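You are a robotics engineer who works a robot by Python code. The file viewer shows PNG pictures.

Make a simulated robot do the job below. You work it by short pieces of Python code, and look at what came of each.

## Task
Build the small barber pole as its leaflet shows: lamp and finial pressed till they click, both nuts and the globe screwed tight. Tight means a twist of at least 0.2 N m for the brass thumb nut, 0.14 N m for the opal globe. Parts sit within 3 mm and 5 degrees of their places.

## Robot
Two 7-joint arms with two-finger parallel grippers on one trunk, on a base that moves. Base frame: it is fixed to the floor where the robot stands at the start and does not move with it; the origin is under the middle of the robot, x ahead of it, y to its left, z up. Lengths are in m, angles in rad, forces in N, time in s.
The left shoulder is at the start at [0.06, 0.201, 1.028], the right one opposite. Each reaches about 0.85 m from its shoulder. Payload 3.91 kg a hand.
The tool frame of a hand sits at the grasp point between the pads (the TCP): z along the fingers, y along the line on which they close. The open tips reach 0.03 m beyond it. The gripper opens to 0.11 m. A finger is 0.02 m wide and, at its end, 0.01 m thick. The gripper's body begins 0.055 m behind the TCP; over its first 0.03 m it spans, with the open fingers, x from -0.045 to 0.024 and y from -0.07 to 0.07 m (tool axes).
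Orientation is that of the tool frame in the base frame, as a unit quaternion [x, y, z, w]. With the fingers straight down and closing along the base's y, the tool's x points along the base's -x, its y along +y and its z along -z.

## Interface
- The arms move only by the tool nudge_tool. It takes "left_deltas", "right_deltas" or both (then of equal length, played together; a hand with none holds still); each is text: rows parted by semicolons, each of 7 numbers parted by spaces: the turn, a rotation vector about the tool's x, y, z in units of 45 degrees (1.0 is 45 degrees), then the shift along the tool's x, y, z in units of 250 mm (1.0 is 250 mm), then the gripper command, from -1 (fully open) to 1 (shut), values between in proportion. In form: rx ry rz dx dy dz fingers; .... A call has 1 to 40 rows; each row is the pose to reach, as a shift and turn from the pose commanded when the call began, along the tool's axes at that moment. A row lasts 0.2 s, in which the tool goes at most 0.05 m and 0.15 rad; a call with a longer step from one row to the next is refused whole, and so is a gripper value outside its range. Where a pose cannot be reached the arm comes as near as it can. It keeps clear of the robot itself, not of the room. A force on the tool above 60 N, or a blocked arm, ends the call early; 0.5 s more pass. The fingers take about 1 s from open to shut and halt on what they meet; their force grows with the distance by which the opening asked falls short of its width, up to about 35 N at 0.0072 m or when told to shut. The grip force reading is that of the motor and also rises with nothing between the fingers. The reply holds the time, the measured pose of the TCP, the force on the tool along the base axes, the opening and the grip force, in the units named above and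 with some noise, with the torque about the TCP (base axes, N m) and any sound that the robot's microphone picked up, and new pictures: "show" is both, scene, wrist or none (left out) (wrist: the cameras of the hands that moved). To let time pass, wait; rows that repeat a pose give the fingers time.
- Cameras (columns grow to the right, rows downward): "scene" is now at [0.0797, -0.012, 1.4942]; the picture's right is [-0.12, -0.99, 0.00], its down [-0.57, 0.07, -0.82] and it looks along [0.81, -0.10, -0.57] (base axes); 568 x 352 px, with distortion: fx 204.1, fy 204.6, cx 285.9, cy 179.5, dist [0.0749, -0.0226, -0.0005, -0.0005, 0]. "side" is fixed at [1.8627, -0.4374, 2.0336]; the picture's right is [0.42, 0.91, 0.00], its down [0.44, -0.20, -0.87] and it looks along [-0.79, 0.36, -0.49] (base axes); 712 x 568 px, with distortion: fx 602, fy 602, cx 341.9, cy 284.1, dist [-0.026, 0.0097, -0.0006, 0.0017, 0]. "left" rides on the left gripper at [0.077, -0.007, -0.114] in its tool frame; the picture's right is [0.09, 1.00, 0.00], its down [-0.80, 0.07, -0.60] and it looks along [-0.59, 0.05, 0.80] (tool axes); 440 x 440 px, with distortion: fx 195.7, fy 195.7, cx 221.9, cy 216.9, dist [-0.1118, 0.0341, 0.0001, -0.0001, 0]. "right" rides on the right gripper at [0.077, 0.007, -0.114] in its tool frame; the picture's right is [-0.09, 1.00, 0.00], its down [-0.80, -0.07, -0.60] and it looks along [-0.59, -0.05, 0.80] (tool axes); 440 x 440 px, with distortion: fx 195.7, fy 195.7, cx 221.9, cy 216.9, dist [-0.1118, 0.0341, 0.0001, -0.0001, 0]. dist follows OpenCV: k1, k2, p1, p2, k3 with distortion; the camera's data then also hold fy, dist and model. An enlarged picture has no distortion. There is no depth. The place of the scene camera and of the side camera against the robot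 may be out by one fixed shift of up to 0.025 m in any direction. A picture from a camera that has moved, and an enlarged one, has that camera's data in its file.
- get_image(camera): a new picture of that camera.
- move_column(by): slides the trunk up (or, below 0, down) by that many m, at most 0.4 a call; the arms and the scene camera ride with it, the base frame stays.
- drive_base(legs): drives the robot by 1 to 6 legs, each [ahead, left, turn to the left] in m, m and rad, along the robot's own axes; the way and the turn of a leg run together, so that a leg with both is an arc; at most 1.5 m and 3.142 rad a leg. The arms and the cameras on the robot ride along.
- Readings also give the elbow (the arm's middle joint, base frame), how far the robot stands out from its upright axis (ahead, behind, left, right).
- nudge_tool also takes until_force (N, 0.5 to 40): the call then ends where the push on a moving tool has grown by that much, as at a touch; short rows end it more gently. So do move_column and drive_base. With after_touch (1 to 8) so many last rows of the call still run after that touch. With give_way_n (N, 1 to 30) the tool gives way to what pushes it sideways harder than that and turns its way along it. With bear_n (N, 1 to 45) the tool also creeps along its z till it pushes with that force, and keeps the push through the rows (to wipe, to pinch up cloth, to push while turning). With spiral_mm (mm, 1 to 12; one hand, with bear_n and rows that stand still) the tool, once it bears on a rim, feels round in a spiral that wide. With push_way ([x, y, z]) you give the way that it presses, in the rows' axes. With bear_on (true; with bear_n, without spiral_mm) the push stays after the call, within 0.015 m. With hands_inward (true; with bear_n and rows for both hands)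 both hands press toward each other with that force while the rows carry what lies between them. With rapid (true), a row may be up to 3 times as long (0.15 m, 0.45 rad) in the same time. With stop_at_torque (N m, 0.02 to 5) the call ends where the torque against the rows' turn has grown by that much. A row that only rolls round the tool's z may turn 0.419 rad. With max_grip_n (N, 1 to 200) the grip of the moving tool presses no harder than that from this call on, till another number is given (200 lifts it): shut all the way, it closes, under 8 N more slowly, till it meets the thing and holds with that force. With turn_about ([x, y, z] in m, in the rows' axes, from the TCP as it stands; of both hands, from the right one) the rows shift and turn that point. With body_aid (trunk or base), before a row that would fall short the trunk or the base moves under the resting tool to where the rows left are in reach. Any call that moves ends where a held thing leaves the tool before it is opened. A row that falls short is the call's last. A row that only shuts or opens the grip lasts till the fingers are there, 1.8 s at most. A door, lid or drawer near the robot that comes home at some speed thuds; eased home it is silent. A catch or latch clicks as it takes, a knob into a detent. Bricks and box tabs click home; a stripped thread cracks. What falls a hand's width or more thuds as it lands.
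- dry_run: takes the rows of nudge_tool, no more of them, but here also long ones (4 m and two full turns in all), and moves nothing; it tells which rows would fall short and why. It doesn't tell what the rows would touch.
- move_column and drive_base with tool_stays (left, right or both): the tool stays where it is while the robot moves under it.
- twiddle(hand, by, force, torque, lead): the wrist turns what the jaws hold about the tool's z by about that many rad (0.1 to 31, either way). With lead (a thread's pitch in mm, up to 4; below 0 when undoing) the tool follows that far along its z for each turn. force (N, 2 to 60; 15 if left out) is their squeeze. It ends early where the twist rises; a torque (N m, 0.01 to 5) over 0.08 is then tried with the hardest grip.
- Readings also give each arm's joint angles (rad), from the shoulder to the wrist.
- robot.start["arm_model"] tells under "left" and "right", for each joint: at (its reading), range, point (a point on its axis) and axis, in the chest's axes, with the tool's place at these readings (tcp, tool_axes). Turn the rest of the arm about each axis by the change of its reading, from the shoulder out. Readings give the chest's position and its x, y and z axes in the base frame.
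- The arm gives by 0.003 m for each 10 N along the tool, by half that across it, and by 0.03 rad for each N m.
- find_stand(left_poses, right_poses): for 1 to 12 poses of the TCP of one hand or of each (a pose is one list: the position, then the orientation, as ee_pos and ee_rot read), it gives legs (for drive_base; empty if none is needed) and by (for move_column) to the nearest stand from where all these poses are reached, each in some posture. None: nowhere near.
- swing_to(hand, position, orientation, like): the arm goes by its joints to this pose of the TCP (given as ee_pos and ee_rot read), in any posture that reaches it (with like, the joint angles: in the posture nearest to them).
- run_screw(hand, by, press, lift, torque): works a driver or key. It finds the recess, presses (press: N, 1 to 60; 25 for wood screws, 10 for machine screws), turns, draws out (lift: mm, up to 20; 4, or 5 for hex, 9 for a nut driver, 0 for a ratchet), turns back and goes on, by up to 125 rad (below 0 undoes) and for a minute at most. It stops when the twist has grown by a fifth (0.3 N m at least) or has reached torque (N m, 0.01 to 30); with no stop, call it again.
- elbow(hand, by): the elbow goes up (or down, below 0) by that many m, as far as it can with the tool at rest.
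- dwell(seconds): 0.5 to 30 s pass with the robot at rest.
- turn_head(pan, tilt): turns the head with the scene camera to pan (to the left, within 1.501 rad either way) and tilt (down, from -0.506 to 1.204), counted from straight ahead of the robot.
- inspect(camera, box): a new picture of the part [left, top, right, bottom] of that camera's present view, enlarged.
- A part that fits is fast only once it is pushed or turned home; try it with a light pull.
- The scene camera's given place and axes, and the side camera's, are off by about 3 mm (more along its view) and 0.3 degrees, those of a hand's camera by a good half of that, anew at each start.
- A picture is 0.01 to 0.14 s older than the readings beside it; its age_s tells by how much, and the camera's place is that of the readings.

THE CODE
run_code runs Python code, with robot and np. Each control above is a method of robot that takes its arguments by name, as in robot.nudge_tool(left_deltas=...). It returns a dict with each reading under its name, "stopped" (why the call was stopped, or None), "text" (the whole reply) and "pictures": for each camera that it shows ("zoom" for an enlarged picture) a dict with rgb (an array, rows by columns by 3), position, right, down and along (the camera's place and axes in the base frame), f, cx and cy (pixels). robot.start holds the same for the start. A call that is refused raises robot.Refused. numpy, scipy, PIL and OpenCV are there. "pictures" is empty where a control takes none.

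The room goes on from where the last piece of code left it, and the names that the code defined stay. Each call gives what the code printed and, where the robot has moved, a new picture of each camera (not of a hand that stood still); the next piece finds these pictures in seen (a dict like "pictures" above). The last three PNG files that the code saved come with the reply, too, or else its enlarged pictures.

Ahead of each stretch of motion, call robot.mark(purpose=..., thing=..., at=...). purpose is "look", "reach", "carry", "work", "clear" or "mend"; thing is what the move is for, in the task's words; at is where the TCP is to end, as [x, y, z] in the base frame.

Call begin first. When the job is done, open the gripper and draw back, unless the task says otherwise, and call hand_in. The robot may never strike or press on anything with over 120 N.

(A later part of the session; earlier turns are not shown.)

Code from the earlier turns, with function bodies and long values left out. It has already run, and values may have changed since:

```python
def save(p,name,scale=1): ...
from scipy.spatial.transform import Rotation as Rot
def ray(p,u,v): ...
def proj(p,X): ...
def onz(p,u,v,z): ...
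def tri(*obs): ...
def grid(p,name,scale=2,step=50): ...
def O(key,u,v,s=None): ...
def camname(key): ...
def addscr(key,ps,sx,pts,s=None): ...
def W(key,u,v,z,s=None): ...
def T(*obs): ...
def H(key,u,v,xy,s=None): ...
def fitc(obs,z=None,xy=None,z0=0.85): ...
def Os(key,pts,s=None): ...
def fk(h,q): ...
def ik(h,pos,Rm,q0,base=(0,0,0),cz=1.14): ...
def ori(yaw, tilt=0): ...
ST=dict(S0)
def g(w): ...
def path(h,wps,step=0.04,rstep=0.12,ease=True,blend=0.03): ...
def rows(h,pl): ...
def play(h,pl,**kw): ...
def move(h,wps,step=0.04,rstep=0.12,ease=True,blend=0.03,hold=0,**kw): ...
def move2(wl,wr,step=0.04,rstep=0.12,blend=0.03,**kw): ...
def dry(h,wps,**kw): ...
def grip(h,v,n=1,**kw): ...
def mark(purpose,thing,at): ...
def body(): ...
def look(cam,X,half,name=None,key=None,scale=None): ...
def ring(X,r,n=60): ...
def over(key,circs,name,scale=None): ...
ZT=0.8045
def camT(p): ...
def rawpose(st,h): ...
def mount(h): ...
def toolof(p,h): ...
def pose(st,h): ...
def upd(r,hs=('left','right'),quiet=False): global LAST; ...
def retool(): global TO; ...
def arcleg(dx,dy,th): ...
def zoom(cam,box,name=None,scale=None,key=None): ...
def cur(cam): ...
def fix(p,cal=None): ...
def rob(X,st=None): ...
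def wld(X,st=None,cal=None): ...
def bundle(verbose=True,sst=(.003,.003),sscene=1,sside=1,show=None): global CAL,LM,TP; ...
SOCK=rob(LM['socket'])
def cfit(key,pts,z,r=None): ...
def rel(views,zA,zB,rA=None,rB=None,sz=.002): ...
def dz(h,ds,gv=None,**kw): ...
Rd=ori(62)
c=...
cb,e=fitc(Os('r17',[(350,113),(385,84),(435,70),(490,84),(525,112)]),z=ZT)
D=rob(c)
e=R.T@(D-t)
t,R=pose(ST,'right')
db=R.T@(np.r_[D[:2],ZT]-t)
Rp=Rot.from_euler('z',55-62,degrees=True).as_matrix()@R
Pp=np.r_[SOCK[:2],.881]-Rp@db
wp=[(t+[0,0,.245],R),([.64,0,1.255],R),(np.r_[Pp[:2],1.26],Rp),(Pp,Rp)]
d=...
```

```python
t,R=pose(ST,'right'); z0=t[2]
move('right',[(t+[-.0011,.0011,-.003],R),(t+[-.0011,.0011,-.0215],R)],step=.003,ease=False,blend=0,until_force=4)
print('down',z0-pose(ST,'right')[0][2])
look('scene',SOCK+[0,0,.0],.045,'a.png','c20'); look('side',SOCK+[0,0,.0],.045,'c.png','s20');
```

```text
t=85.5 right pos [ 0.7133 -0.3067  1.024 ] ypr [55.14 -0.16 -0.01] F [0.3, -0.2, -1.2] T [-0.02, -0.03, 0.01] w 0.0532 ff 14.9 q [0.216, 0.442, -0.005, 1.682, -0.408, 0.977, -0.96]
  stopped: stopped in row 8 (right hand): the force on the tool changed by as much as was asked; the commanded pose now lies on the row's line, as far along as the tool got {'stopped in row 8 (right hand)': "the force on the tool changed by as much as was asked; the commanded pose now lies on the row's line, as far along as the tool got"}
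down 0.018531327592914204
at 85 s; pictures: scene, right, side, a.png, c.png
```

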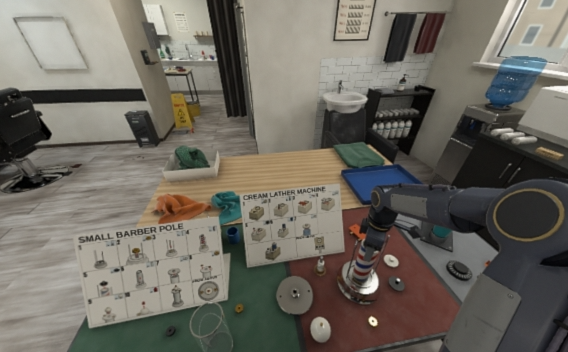

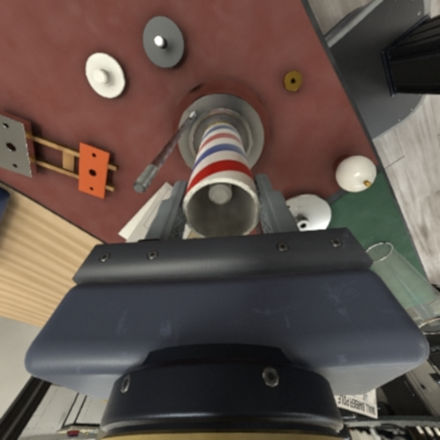

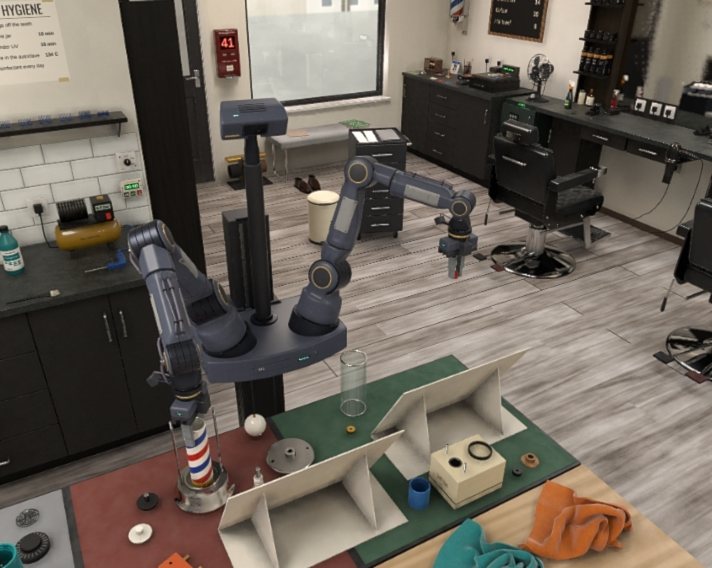

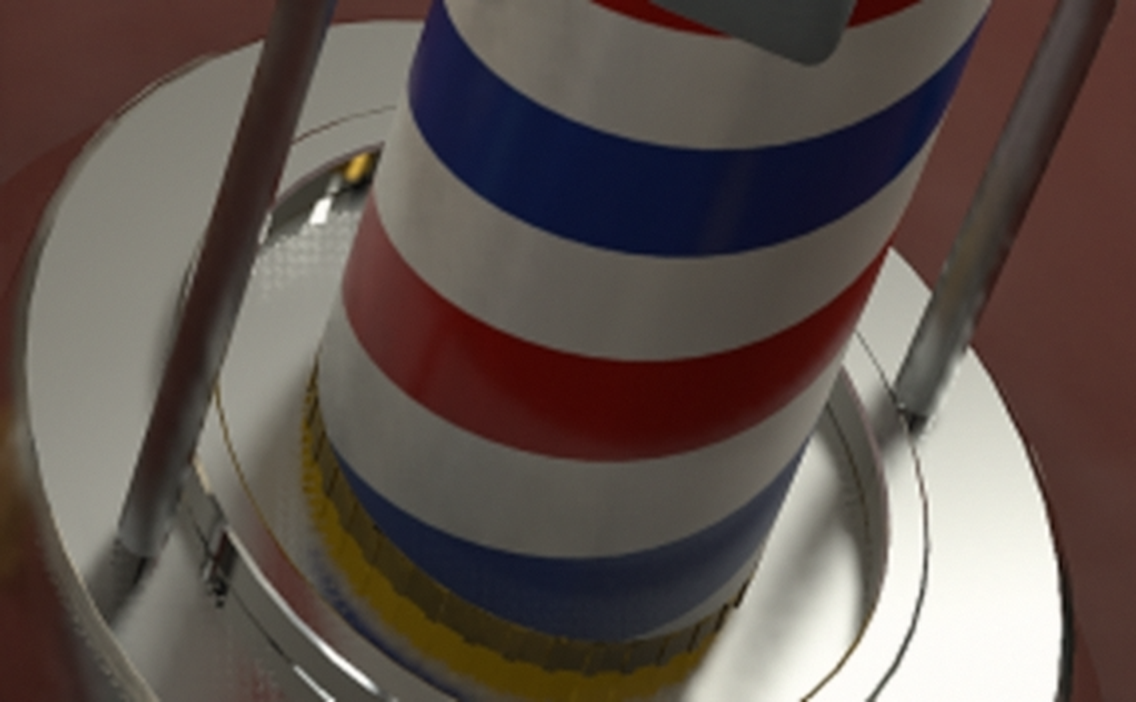

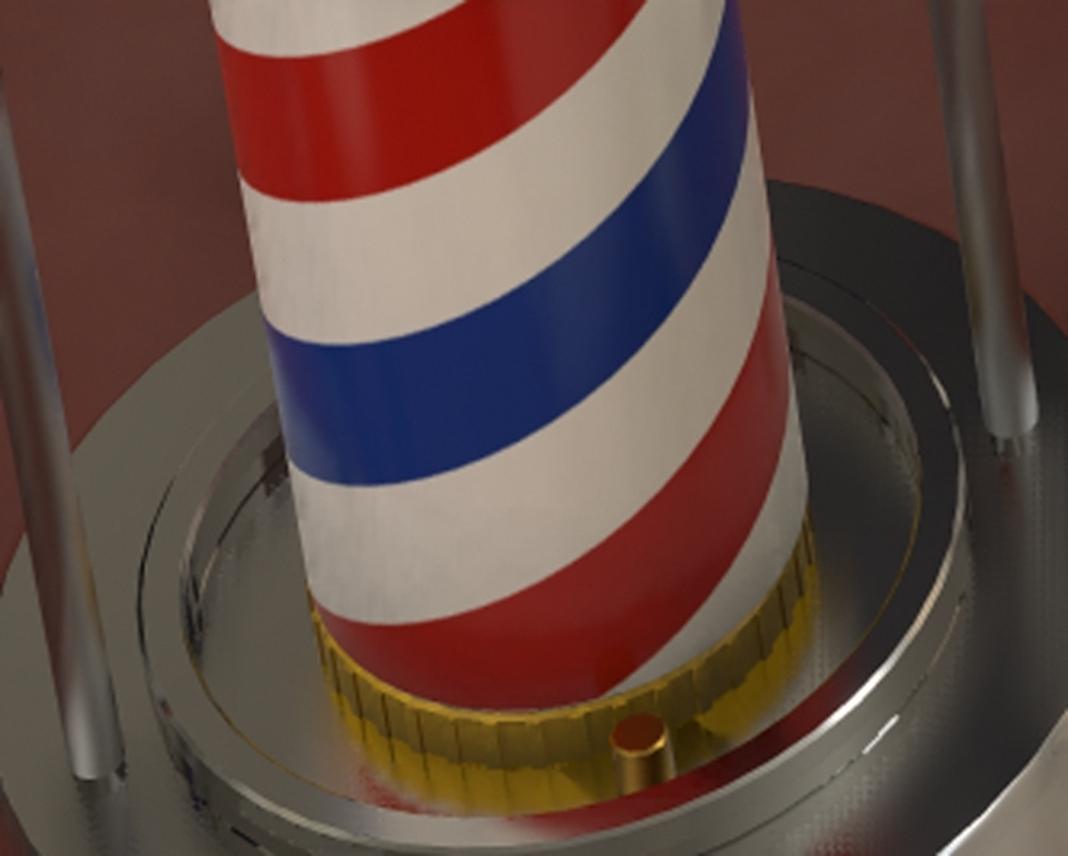

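```python
t,R=pose(ST,'right')
C=rob(LM['cap_pin']); Rc=ori(45)
wp=[(t+[0,0,.10],R),(np.r_[C[:2]+[0,-.005],1.115],Rc,g(.05)),(C+[0,0,.045],Rc,g(.03))]
dry('right',wp+[(C+[0,0,.01],Rc)])
mark('clear','striped drum',t+[0,0,.1])
grip('right',g(.068))
mark('reach','drum cap',C+[0,0,.01])
move('right',wp,hold=1); print(C+[0,0,.045])
look('right',C-[0,0,.01],.045,'a.png','r21'); look('side',C-[0,0,.005],.045,'b.png','s21'); look('side',SOCK+[0,0,.08],.11,'c.png','s21b');
```

```text
15 rows: every row is in reach
t=86.4 right pos [ 0.7133 -0.3071  1.0239] ypr [55.13 -0.12  0.02] F [-0.2, -0.9, 0.1] T [-0.01, 0.03, 0.01] w 0.0682 ff 0.1 q [0.218, 0.442, -0.005, 1.681, -0.41, 0.977, -0.96]
  stopped: None {'left_mean force': [0.08, -0.11, -0.35], 'right_mean force': [0.27, 0.37, -0.16]}
t=90.0 right pos [ 0.6944 -0.4481  0.8835] ypr [45.01 -0.01  0.14] F [1.0, 0.1, 0.6] T [0.0, -0.01, -0.01] w 0.0291 ff 0.1 q [0.539, 0.728, -0.115, 1.52, -0.316, 0.716, -1.183]
[ 0.6945 -0.4478  0.8831]
at 90 s; pictures: scene, right, side, a.png, b.png, c.png
```

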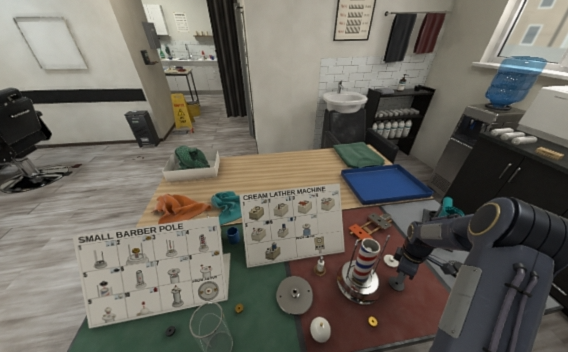

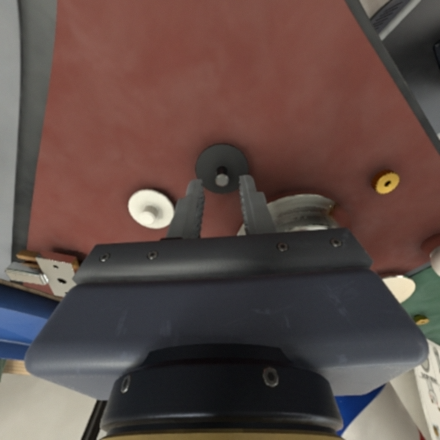

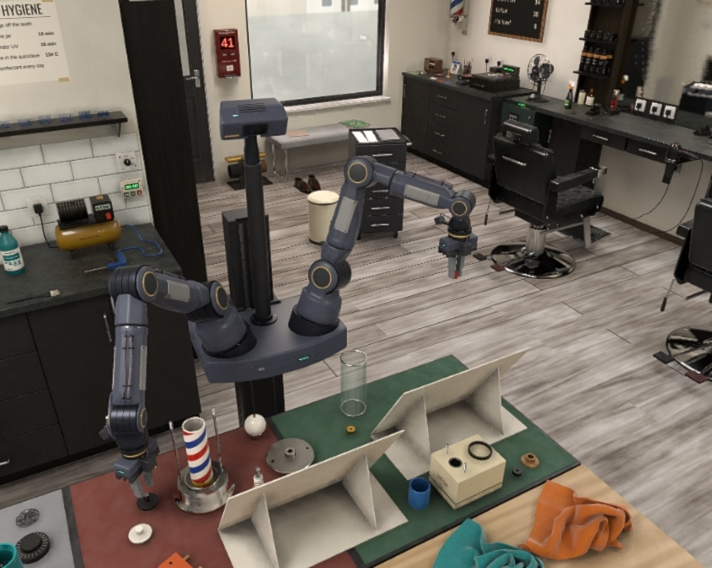

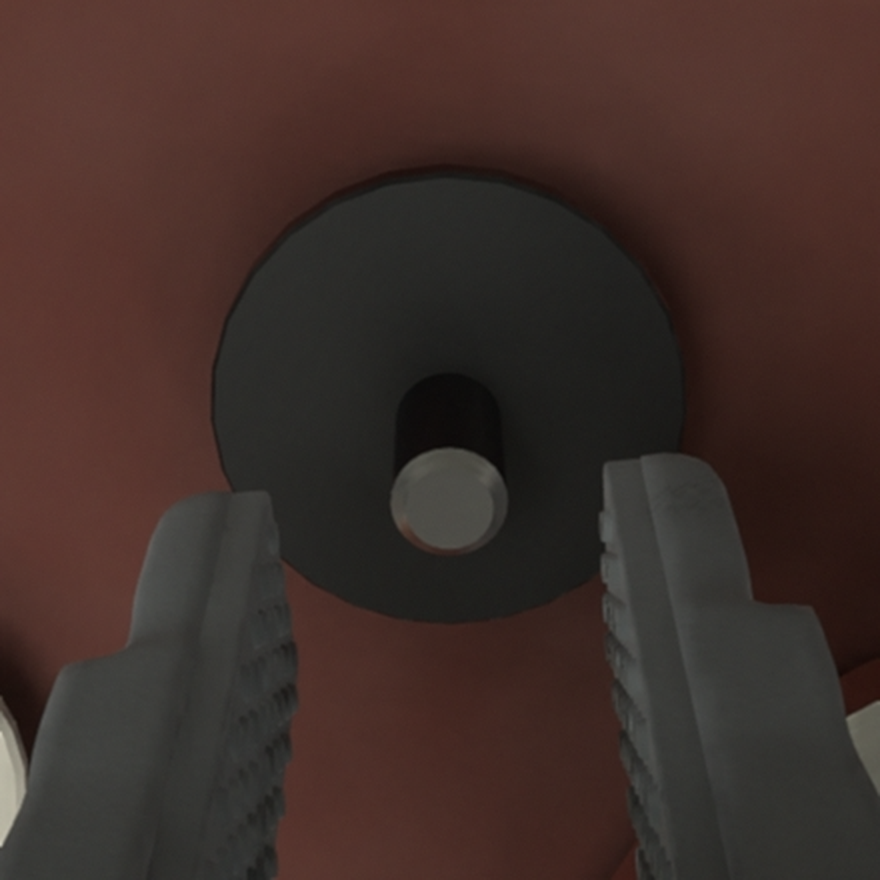

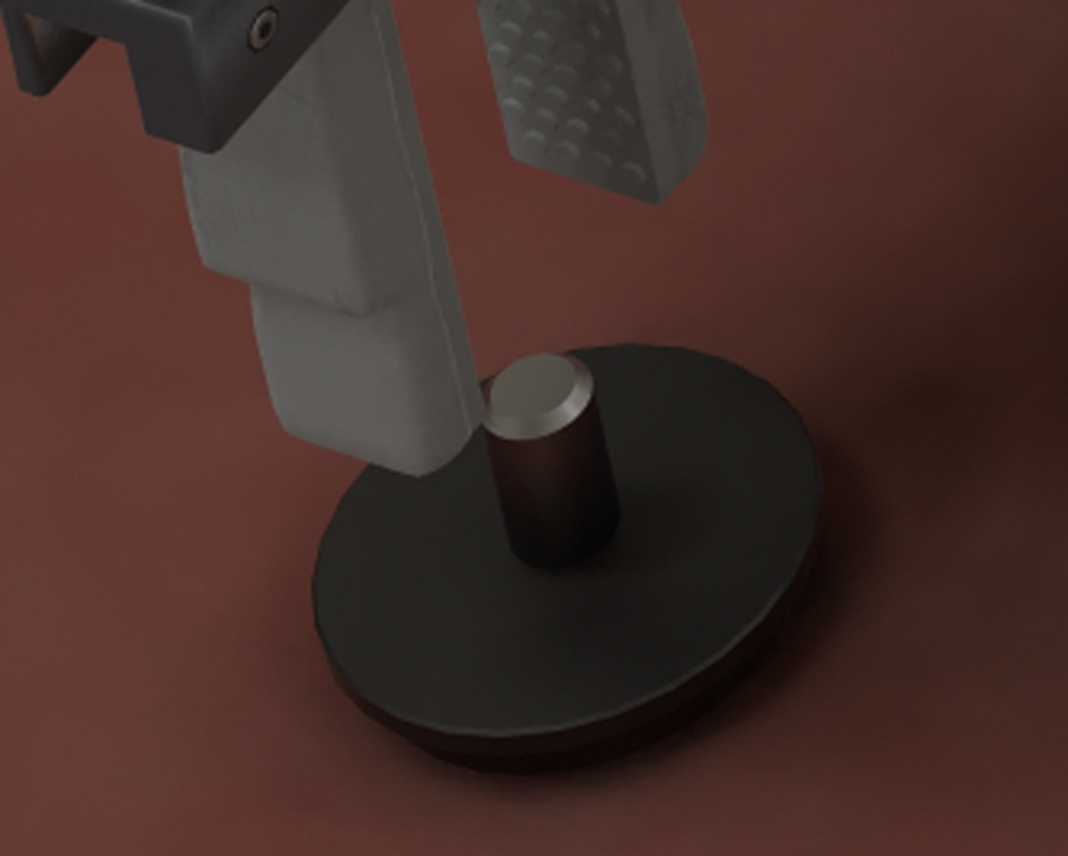

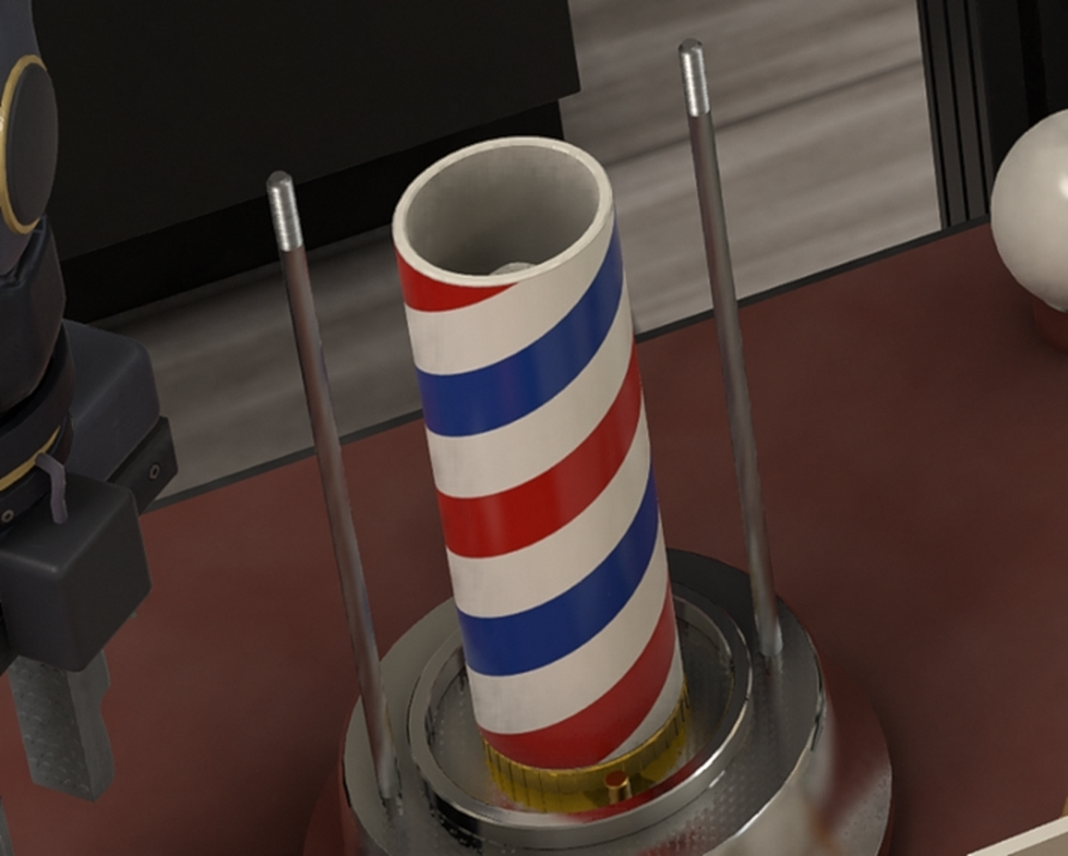

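```python
look('scene',[.714,-.308,1.04],.06,'a.png','c21')
print('pin',T(O('r21',449,505),O('s21',534,386)),W('r21',449,505,.838))
disc=Os('r21',[(215,400),(245,290),(330,205),(450,178),(570,210),(655,295),(683,390),(560,600),(450,623),(335,598)])+Os('s21',[(312,590),(345,495),(620,344),(730,361),(805,425),(821,490),(770,615),(650,700),(520,733),(390,714),(330,655)])
print('disc',fitc(disc,z0=.816))
print('plug bottom',fitc(Os('s21',[(420,750),(460,767),(510,773),(570,768),(640,745)]),z=ZT))
C=rob(W('r21',449,505,.838))
mark('reach','drum cap',np.r_[C[:2],.849])
move('right',[(np.r_[C[:2],.872],Rc),(np.r_[C[:2],.849],Rc)],step=.014,blend=.003,hold=1)
t,R=pose(ST,'right'); e=R.T@(C-t); print('pin top in tool',e)
if abs(e[0])<.003 and abs(e[1])<.002:
    grip('right',1,max_grip_n=20)
    t,R=pose(ST,'right'); print(R.T@(C-t))
look('right',C-[0,0,.015],.045,'b.png','r22');
```

```text
pin (array([ 0.6947, -0.447 ,  0.8391]), array([0.0005, 0.0005])) [ 0.6951 -0.4461  0.838 ]
disc (array([ 0.6954, -0.4468,  0.8161,  0.0266]), np.float64(0.59))
plug bottom (array([ 0.6947, -0.4485,  0.8045,  0.0223]), np.float64(0.03))
t=91.1 right pos [ 0.6957 -0.4473  0.8495] ypr [45.1   0.05  0.12] F [0.3, -0.4, 0.2] T [0.0, 0.0, 0.0] w 0.0291 ff 0.0 q [0.553, 0.806, -0.12, 1.504, -0.323, 0.653, -1.176]
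pin top in tool [-0.0001  0.0009  0.0115]
t=92.8 right pos [ 0.6954 -0.4475  0.8479] ypr [44.96  0.34 -0.33] F [-0.4, -0.5, 1.4] T [-0.02, 0.03, 0.0] w 0.0107 ff 18.0 q [0.546, 0.806, -0.127, 1.508, -0.328, 0.646, -1.164]
  stopped: None {'left_mean force': [-0.04, 0.15, 0.05], 'right_mean force': [0.14, 0.03, 0.47]}
[-0.0005  0.0009  0.0099]
at 93 s; pictures: scene, right, side, a.png, b.png
```

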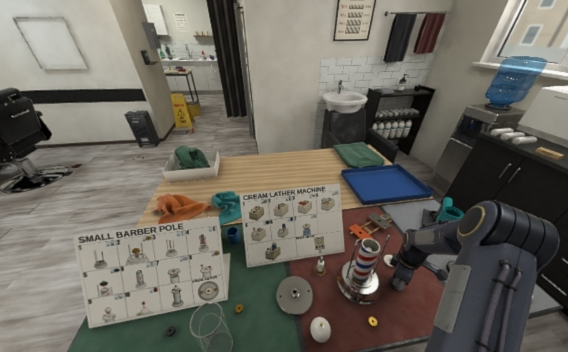

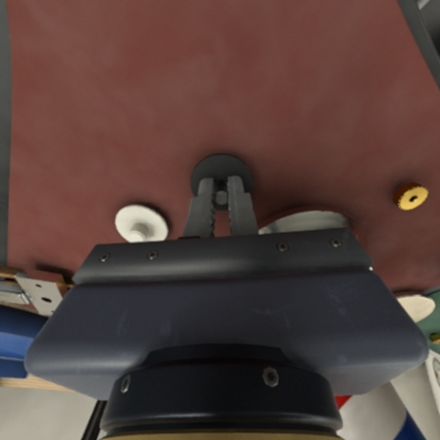

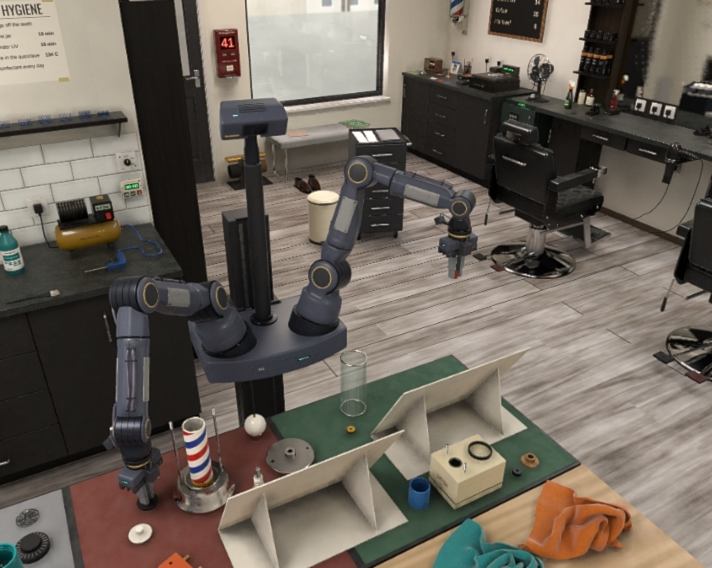

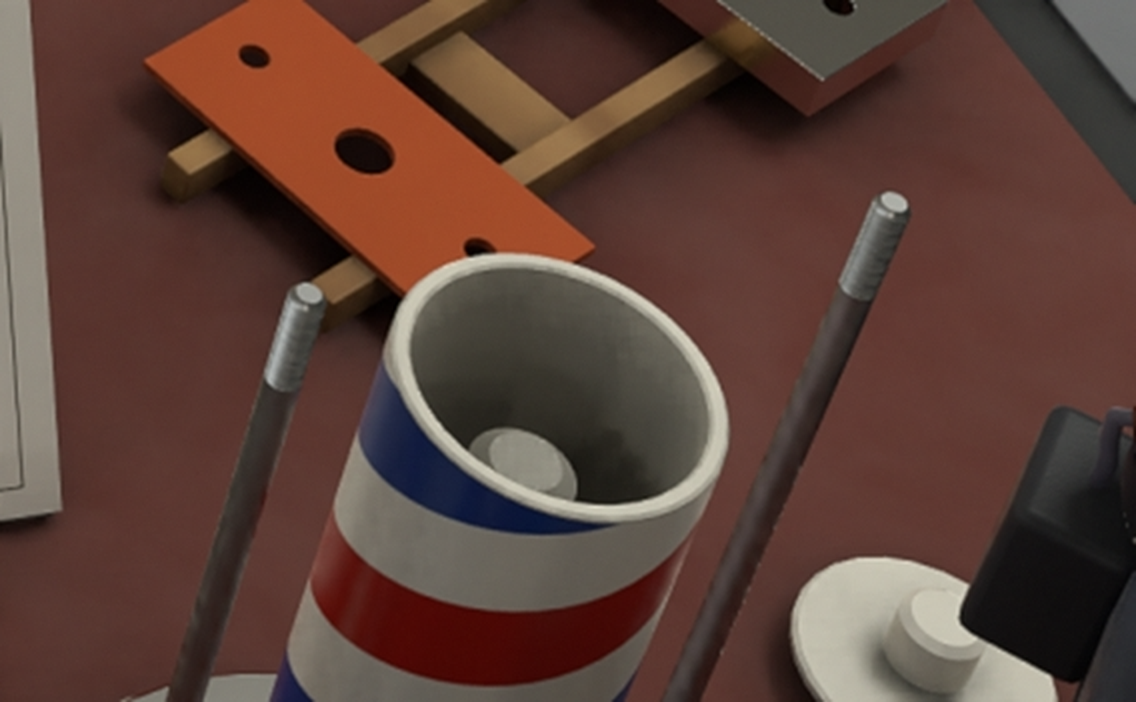

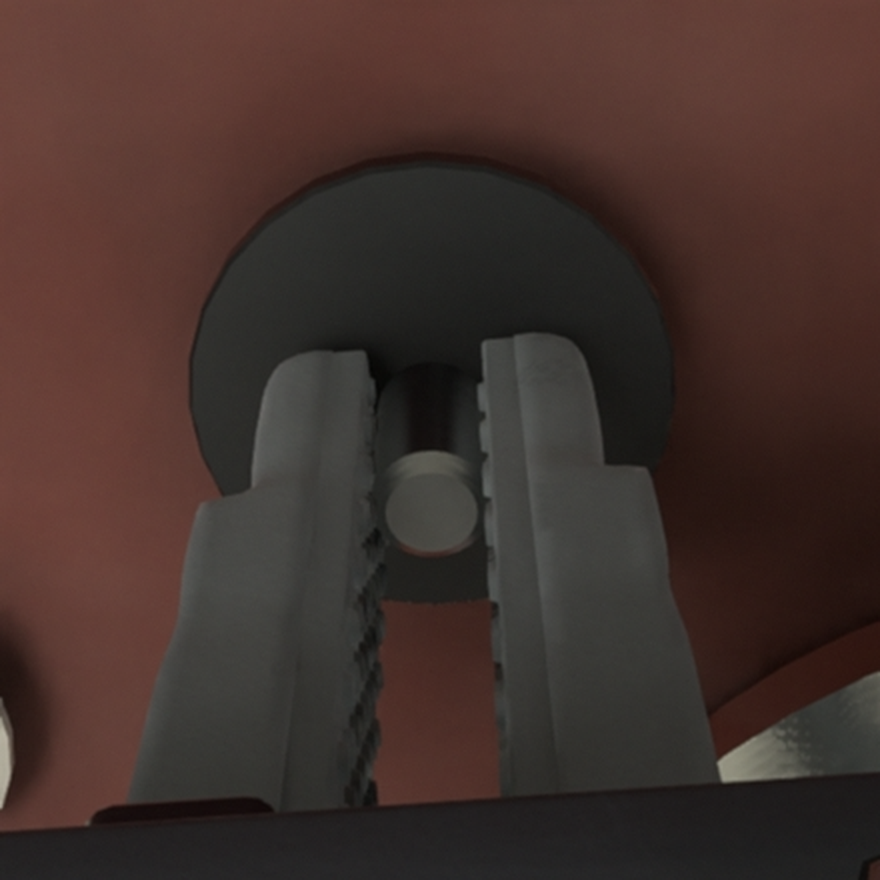

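```python
mouth=Os('c21',[(383,350),(410,290),(500,253),(610,280),(700,355),(729,440),(700,495),(620,521),(510,497),(420,430)])+Os('s21b',[(391,228),(420,175),(480,142),(540,136),(595,158),(614,198),(585,250),(520,282),(460,286),(410,266)])
M_,e=fitc(mouth,z0=1.03); print(M_,e)
t,R=pose(ST,'right'); cb=np.array([-.0005,0,t[2]-ZT])
Rp=ori(50); Pp=rob(M_)+[0,0,.006]-Rp@cb
wp=[(np.r_[t[:2],1.14],Rc),(np.r_[Pp[:2],1.14],Rp),(Pp,Rp)]
mark('carry','drum cap',Pp-[0,0,.014])
move('right',wp,step=.035,blend=.025,hold=1); print(Pp)
look('scene',M_[:3]+[0,0,.01],.045,'a.png','c23'); look('right',M_[:3]+[0,0,.005],.05,'b.png','r23'); look('side',M_[:3]+[0,0,.01],.045,'c.png','s23');
```

```text
[ 0.7133 -0.3074  1.0308  0.0274] 0.35
t=96.4 right pos [ 0.7136 -0.3084  1.0815] ypr [50.23 -0.27  0.28] F [-0.2, 0.0, 0.3] T [0.01, -0.01, 0.02] w 0.0107 ff 17.9 q [0.182, 0.358, 0.003, 1.607, -0.374, 1.141, -0.904]
[ 0.713  -0.3083  1.0801]
at 96 s; pictures: scene, right, side, a.png, b.png, c.png
```

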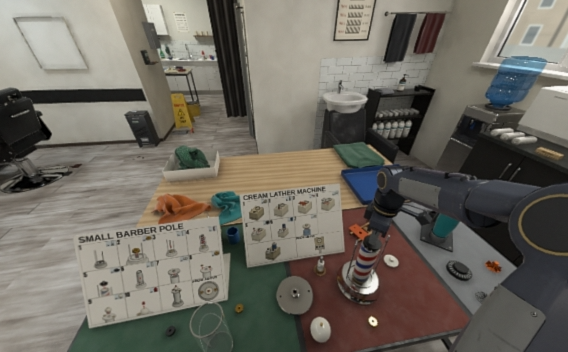

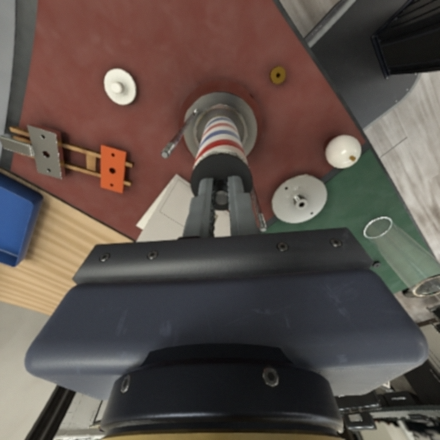

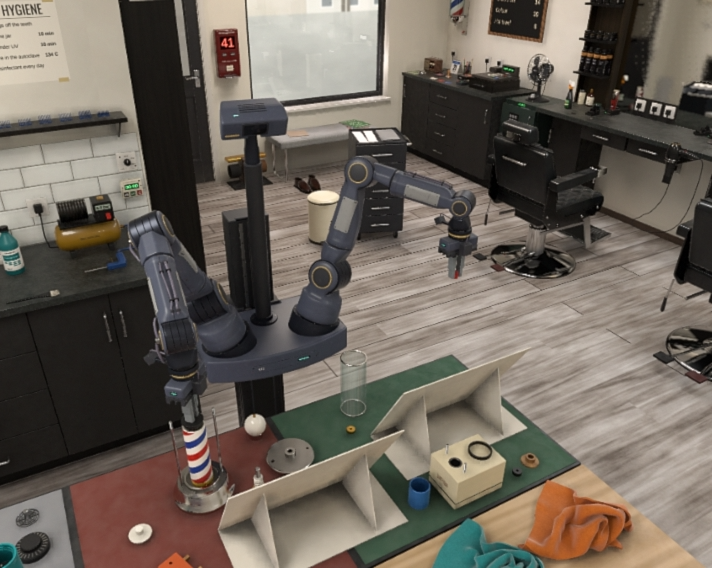

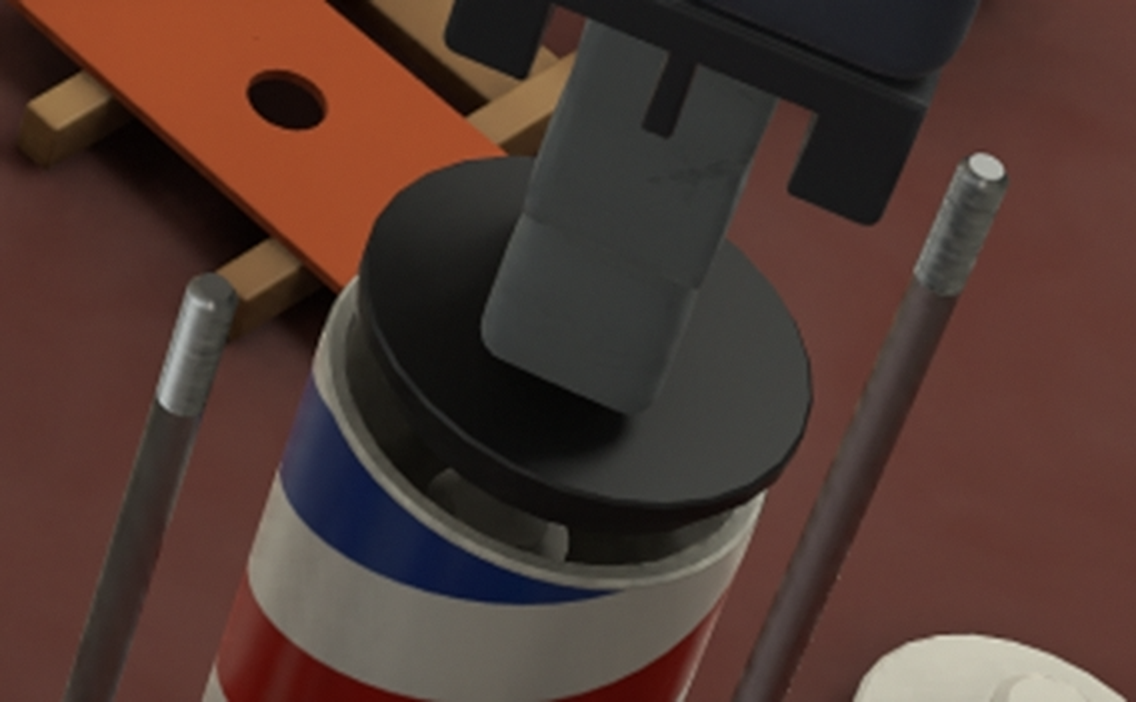

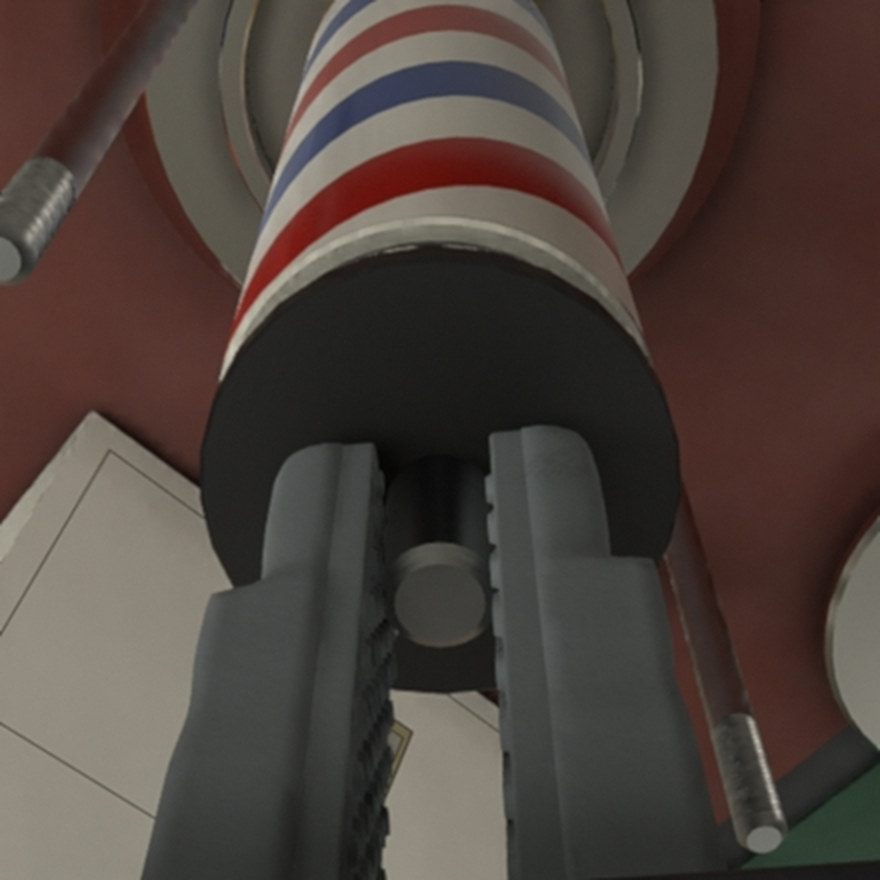

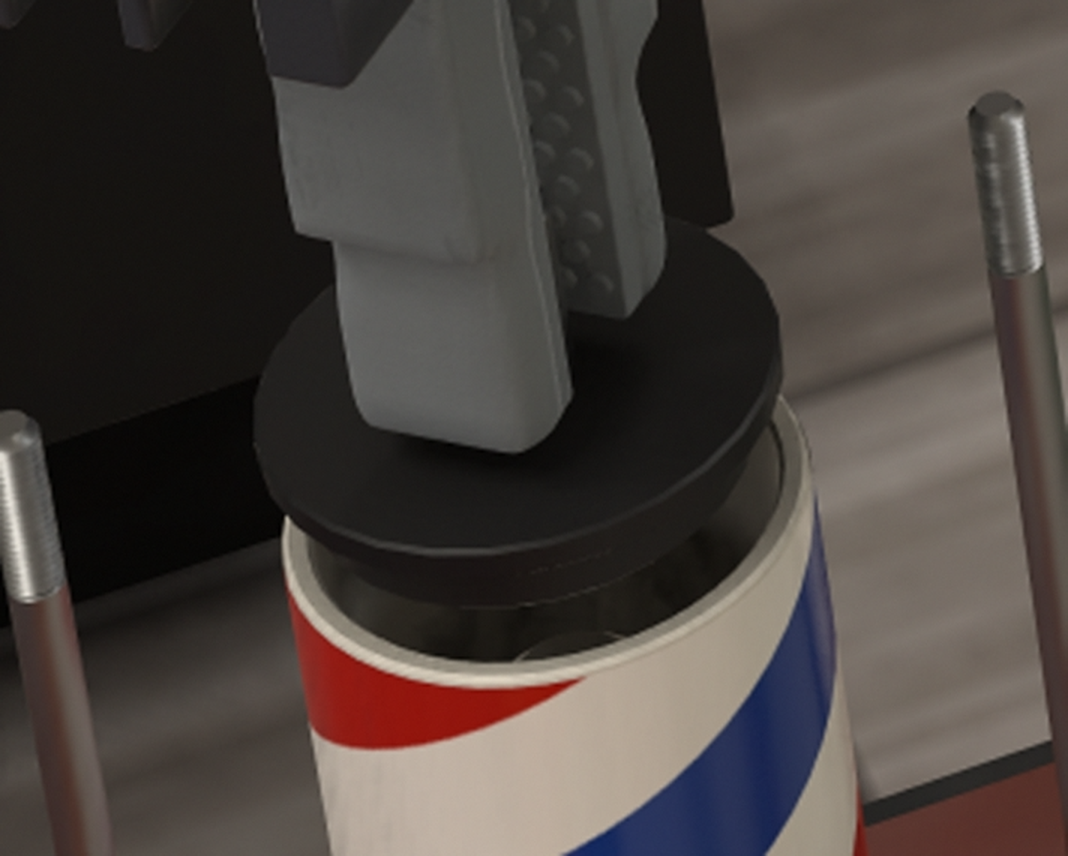

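```python
d=rel({'c23':([(363,270),(390,200),(450,162),(510,156),(770,285),(810,380),(785,455),(710,498),(620,503),(510,462),(410,375)],[(313,370),(335,425),(400,500),(490,560),(600,590),(690,578),(750,530),(330,315)]),
'r23':([(203,480),(222,380),(280,303),(360,260),(445,248),(540,268),(620,322),(666,395),(680,470),(445,692)],[(228,345),(270,285),(340,236),(440,214),(540,238),(610,290),(640,335)]),
's23':([(254,420),(285,330),(300,515),(400,547),(500,552),(620,518),(720,450),(778,350),(750,265),(690,223)],[(283,550),(310,615),(390,670),(490,688),(600,673),(720,610),(795,530),(812,470)])},1.0495,1.0300,.027,.027)
print(d)
t,R=pose(ST,'right'); z0=t[2]
if np.linalg.norm(d[:2])<.003:
    move('right',[(t+[-d[0],-d[1],-.003],R),(t+[-d[0],-d[1],-.017],R)],step=.003,ease=False,blend=0,until_force=3)
    print('down',z0-pose(ST,'right')[0][2])
    look('scene',M_[:3]+[0,0,.01],.045,'a.png','c24'); look('side',M_[:3]+[0,0,.01],.045,'c.png','s24');
```

```text
c23 A [ 0.7116 -0.3077  1.0495] B [ 0.7137 -0.3075  1.03  ] d mm [-2.08 -0.17]
  r23 A [ 0.7126 -0.3084  1.0495] B [ 0.7147 -0.3067  1.03  ] d mm [-2.13 -1.66]
  s23 A [ 0.7135 -0.3089  1.0495] B [ 0.7124 -0.3076  1.03  ] d mm [ 1.12 -1.32]
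  res mm [-0.27  0.12  0.41 -0.09 -0.14 -0.02 -0.18]
[-0.0011 -0.0011  0.0177]
t=98.2 right pos [ 0.7146 -0.3075  1.0678] ypr [50.28 -0.27  0.29] F [-0.1, 0.9, -1.2] T [0.02, 0.04, 0.0] w 0.0107 ff 18.1 q [0.187, 0.377, 0.0, 1.62, -0.379, 1.108, -0.899]
  stopped: stopped in row 6 (right hand): the force on the tool changed by as much as was asked; the commanded pose now lies on the row's line, as far along as the tool got {'stopped in row 6 (right hand)': "the force on the tool changed by as much as was asked; the commanded pose now lies on the row's line, as far along as the tool got"}
down 0.013754511869646935
at 98 s; pictures: scene, right, side, a.png, c.png
```

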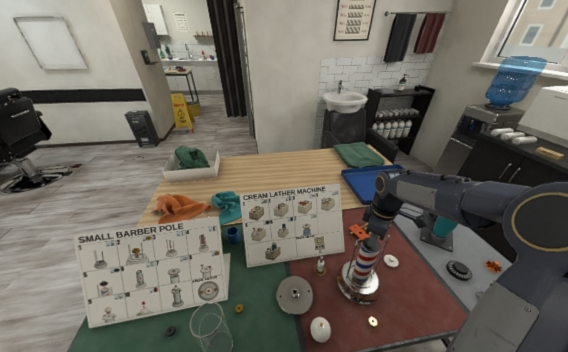

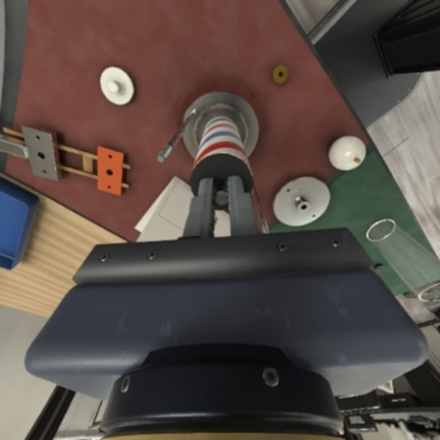

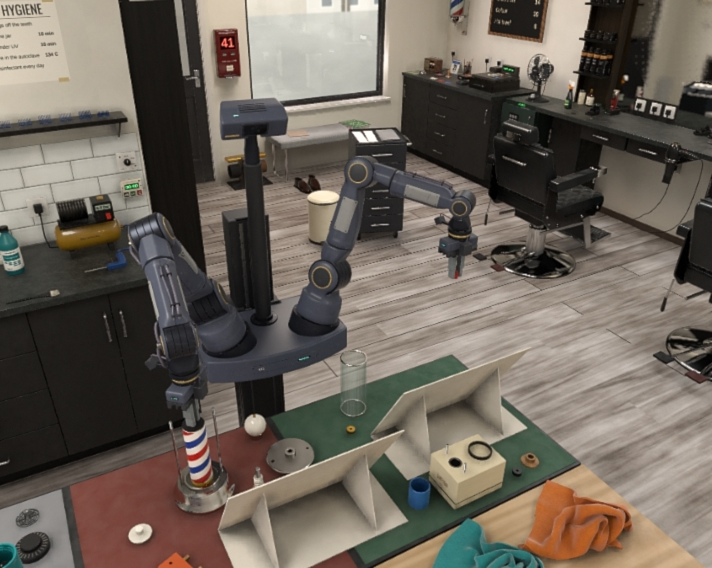

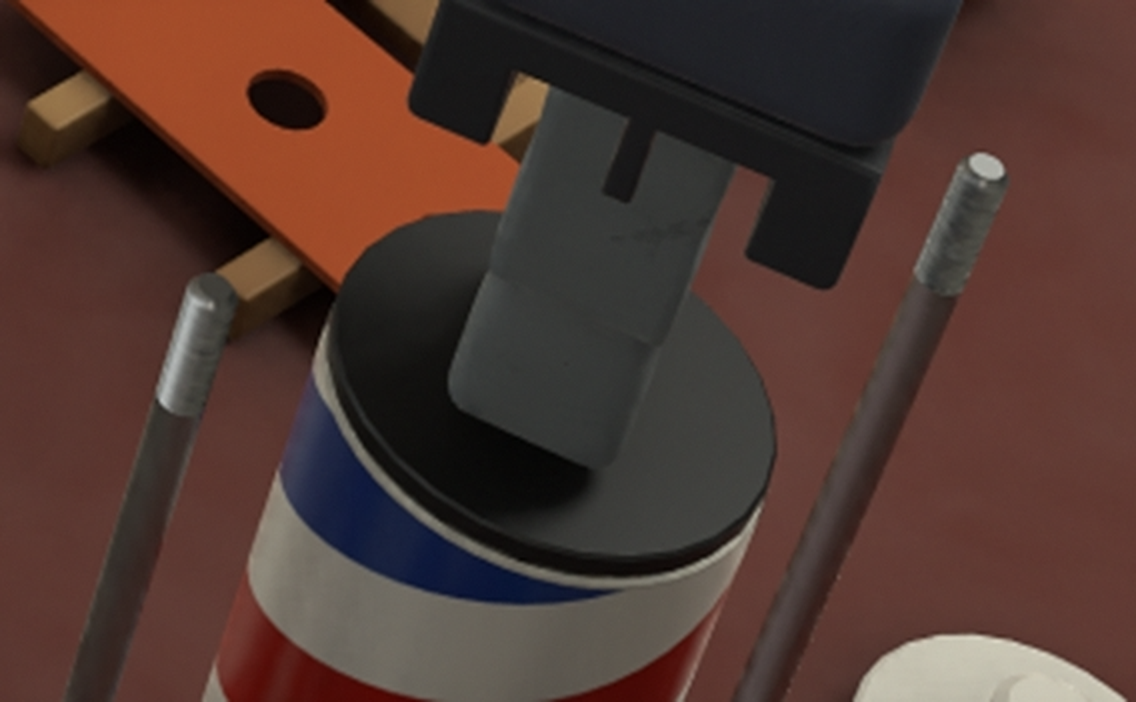

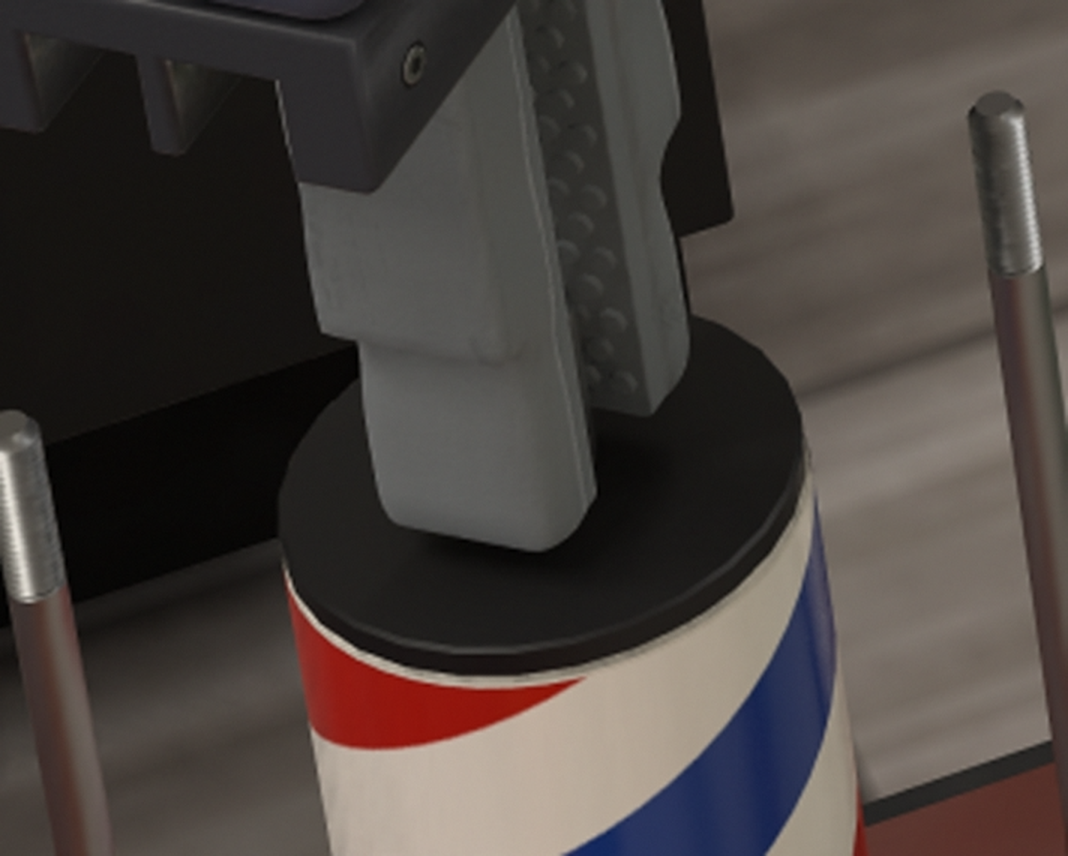

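```python
t,R=pose(ST,'right')
G=rob(LM['glass_top']); Rg=ori(58)
wp=[(t+[0,0,.065],R),([.65,-.05,1.125],ori(54),g(.08)),(G+[0,-.005,.115],Rg,g(.104)),(G+[0,0,.05],Rg)]
mark('clear','drum cap',t+[0,0,.065])
grip('right',g(.026))
mark('reach','glass cylinder',G-[0,0,.008])
move('right',wp,blend=.022,hold=1); print(G+[0,0,.05])
look('right',G-[0,0,.01],.065,'a.png','r25'); look('side',SOCK+[0,0,.08],.11,'b.png','s25'); look('scene',SOCK+[0,0,.07],.11,'c.png','c25');
```

```text
t=99.0 right pos [ 0.7142 -0.3086  1.0694] ypr [50.18 -0.22  0.35] F [0.3, 0.1, -0.1] T [0.03, -0.01, 0.01] w 0.026 ff 0.0 q [0.187, 0.379, 0.0, 1.62, -0.379, 1.108, -0.901]
  stopped: None {'left_mean force': [-0.34, -0.22, -0.28], 'right_mean force': [0.2, 0.12, 0.02]}
t=103.3 right pos [0.5817 0.1817 1.0381] ypr [58.23  0.23 -0.06] F [-0.1, 0.1, 0.6] T [-0.02, 0.03, -0.01] w 0.1047 ff 0.1 q [-0.771, 0.871, 0.269, 1.569, -0.457, 1.075, 0.253]
[0.5798 0.1828 1.0406]
at 103 s; pictures: scene, right, side, a.png, b.png, c.png
```

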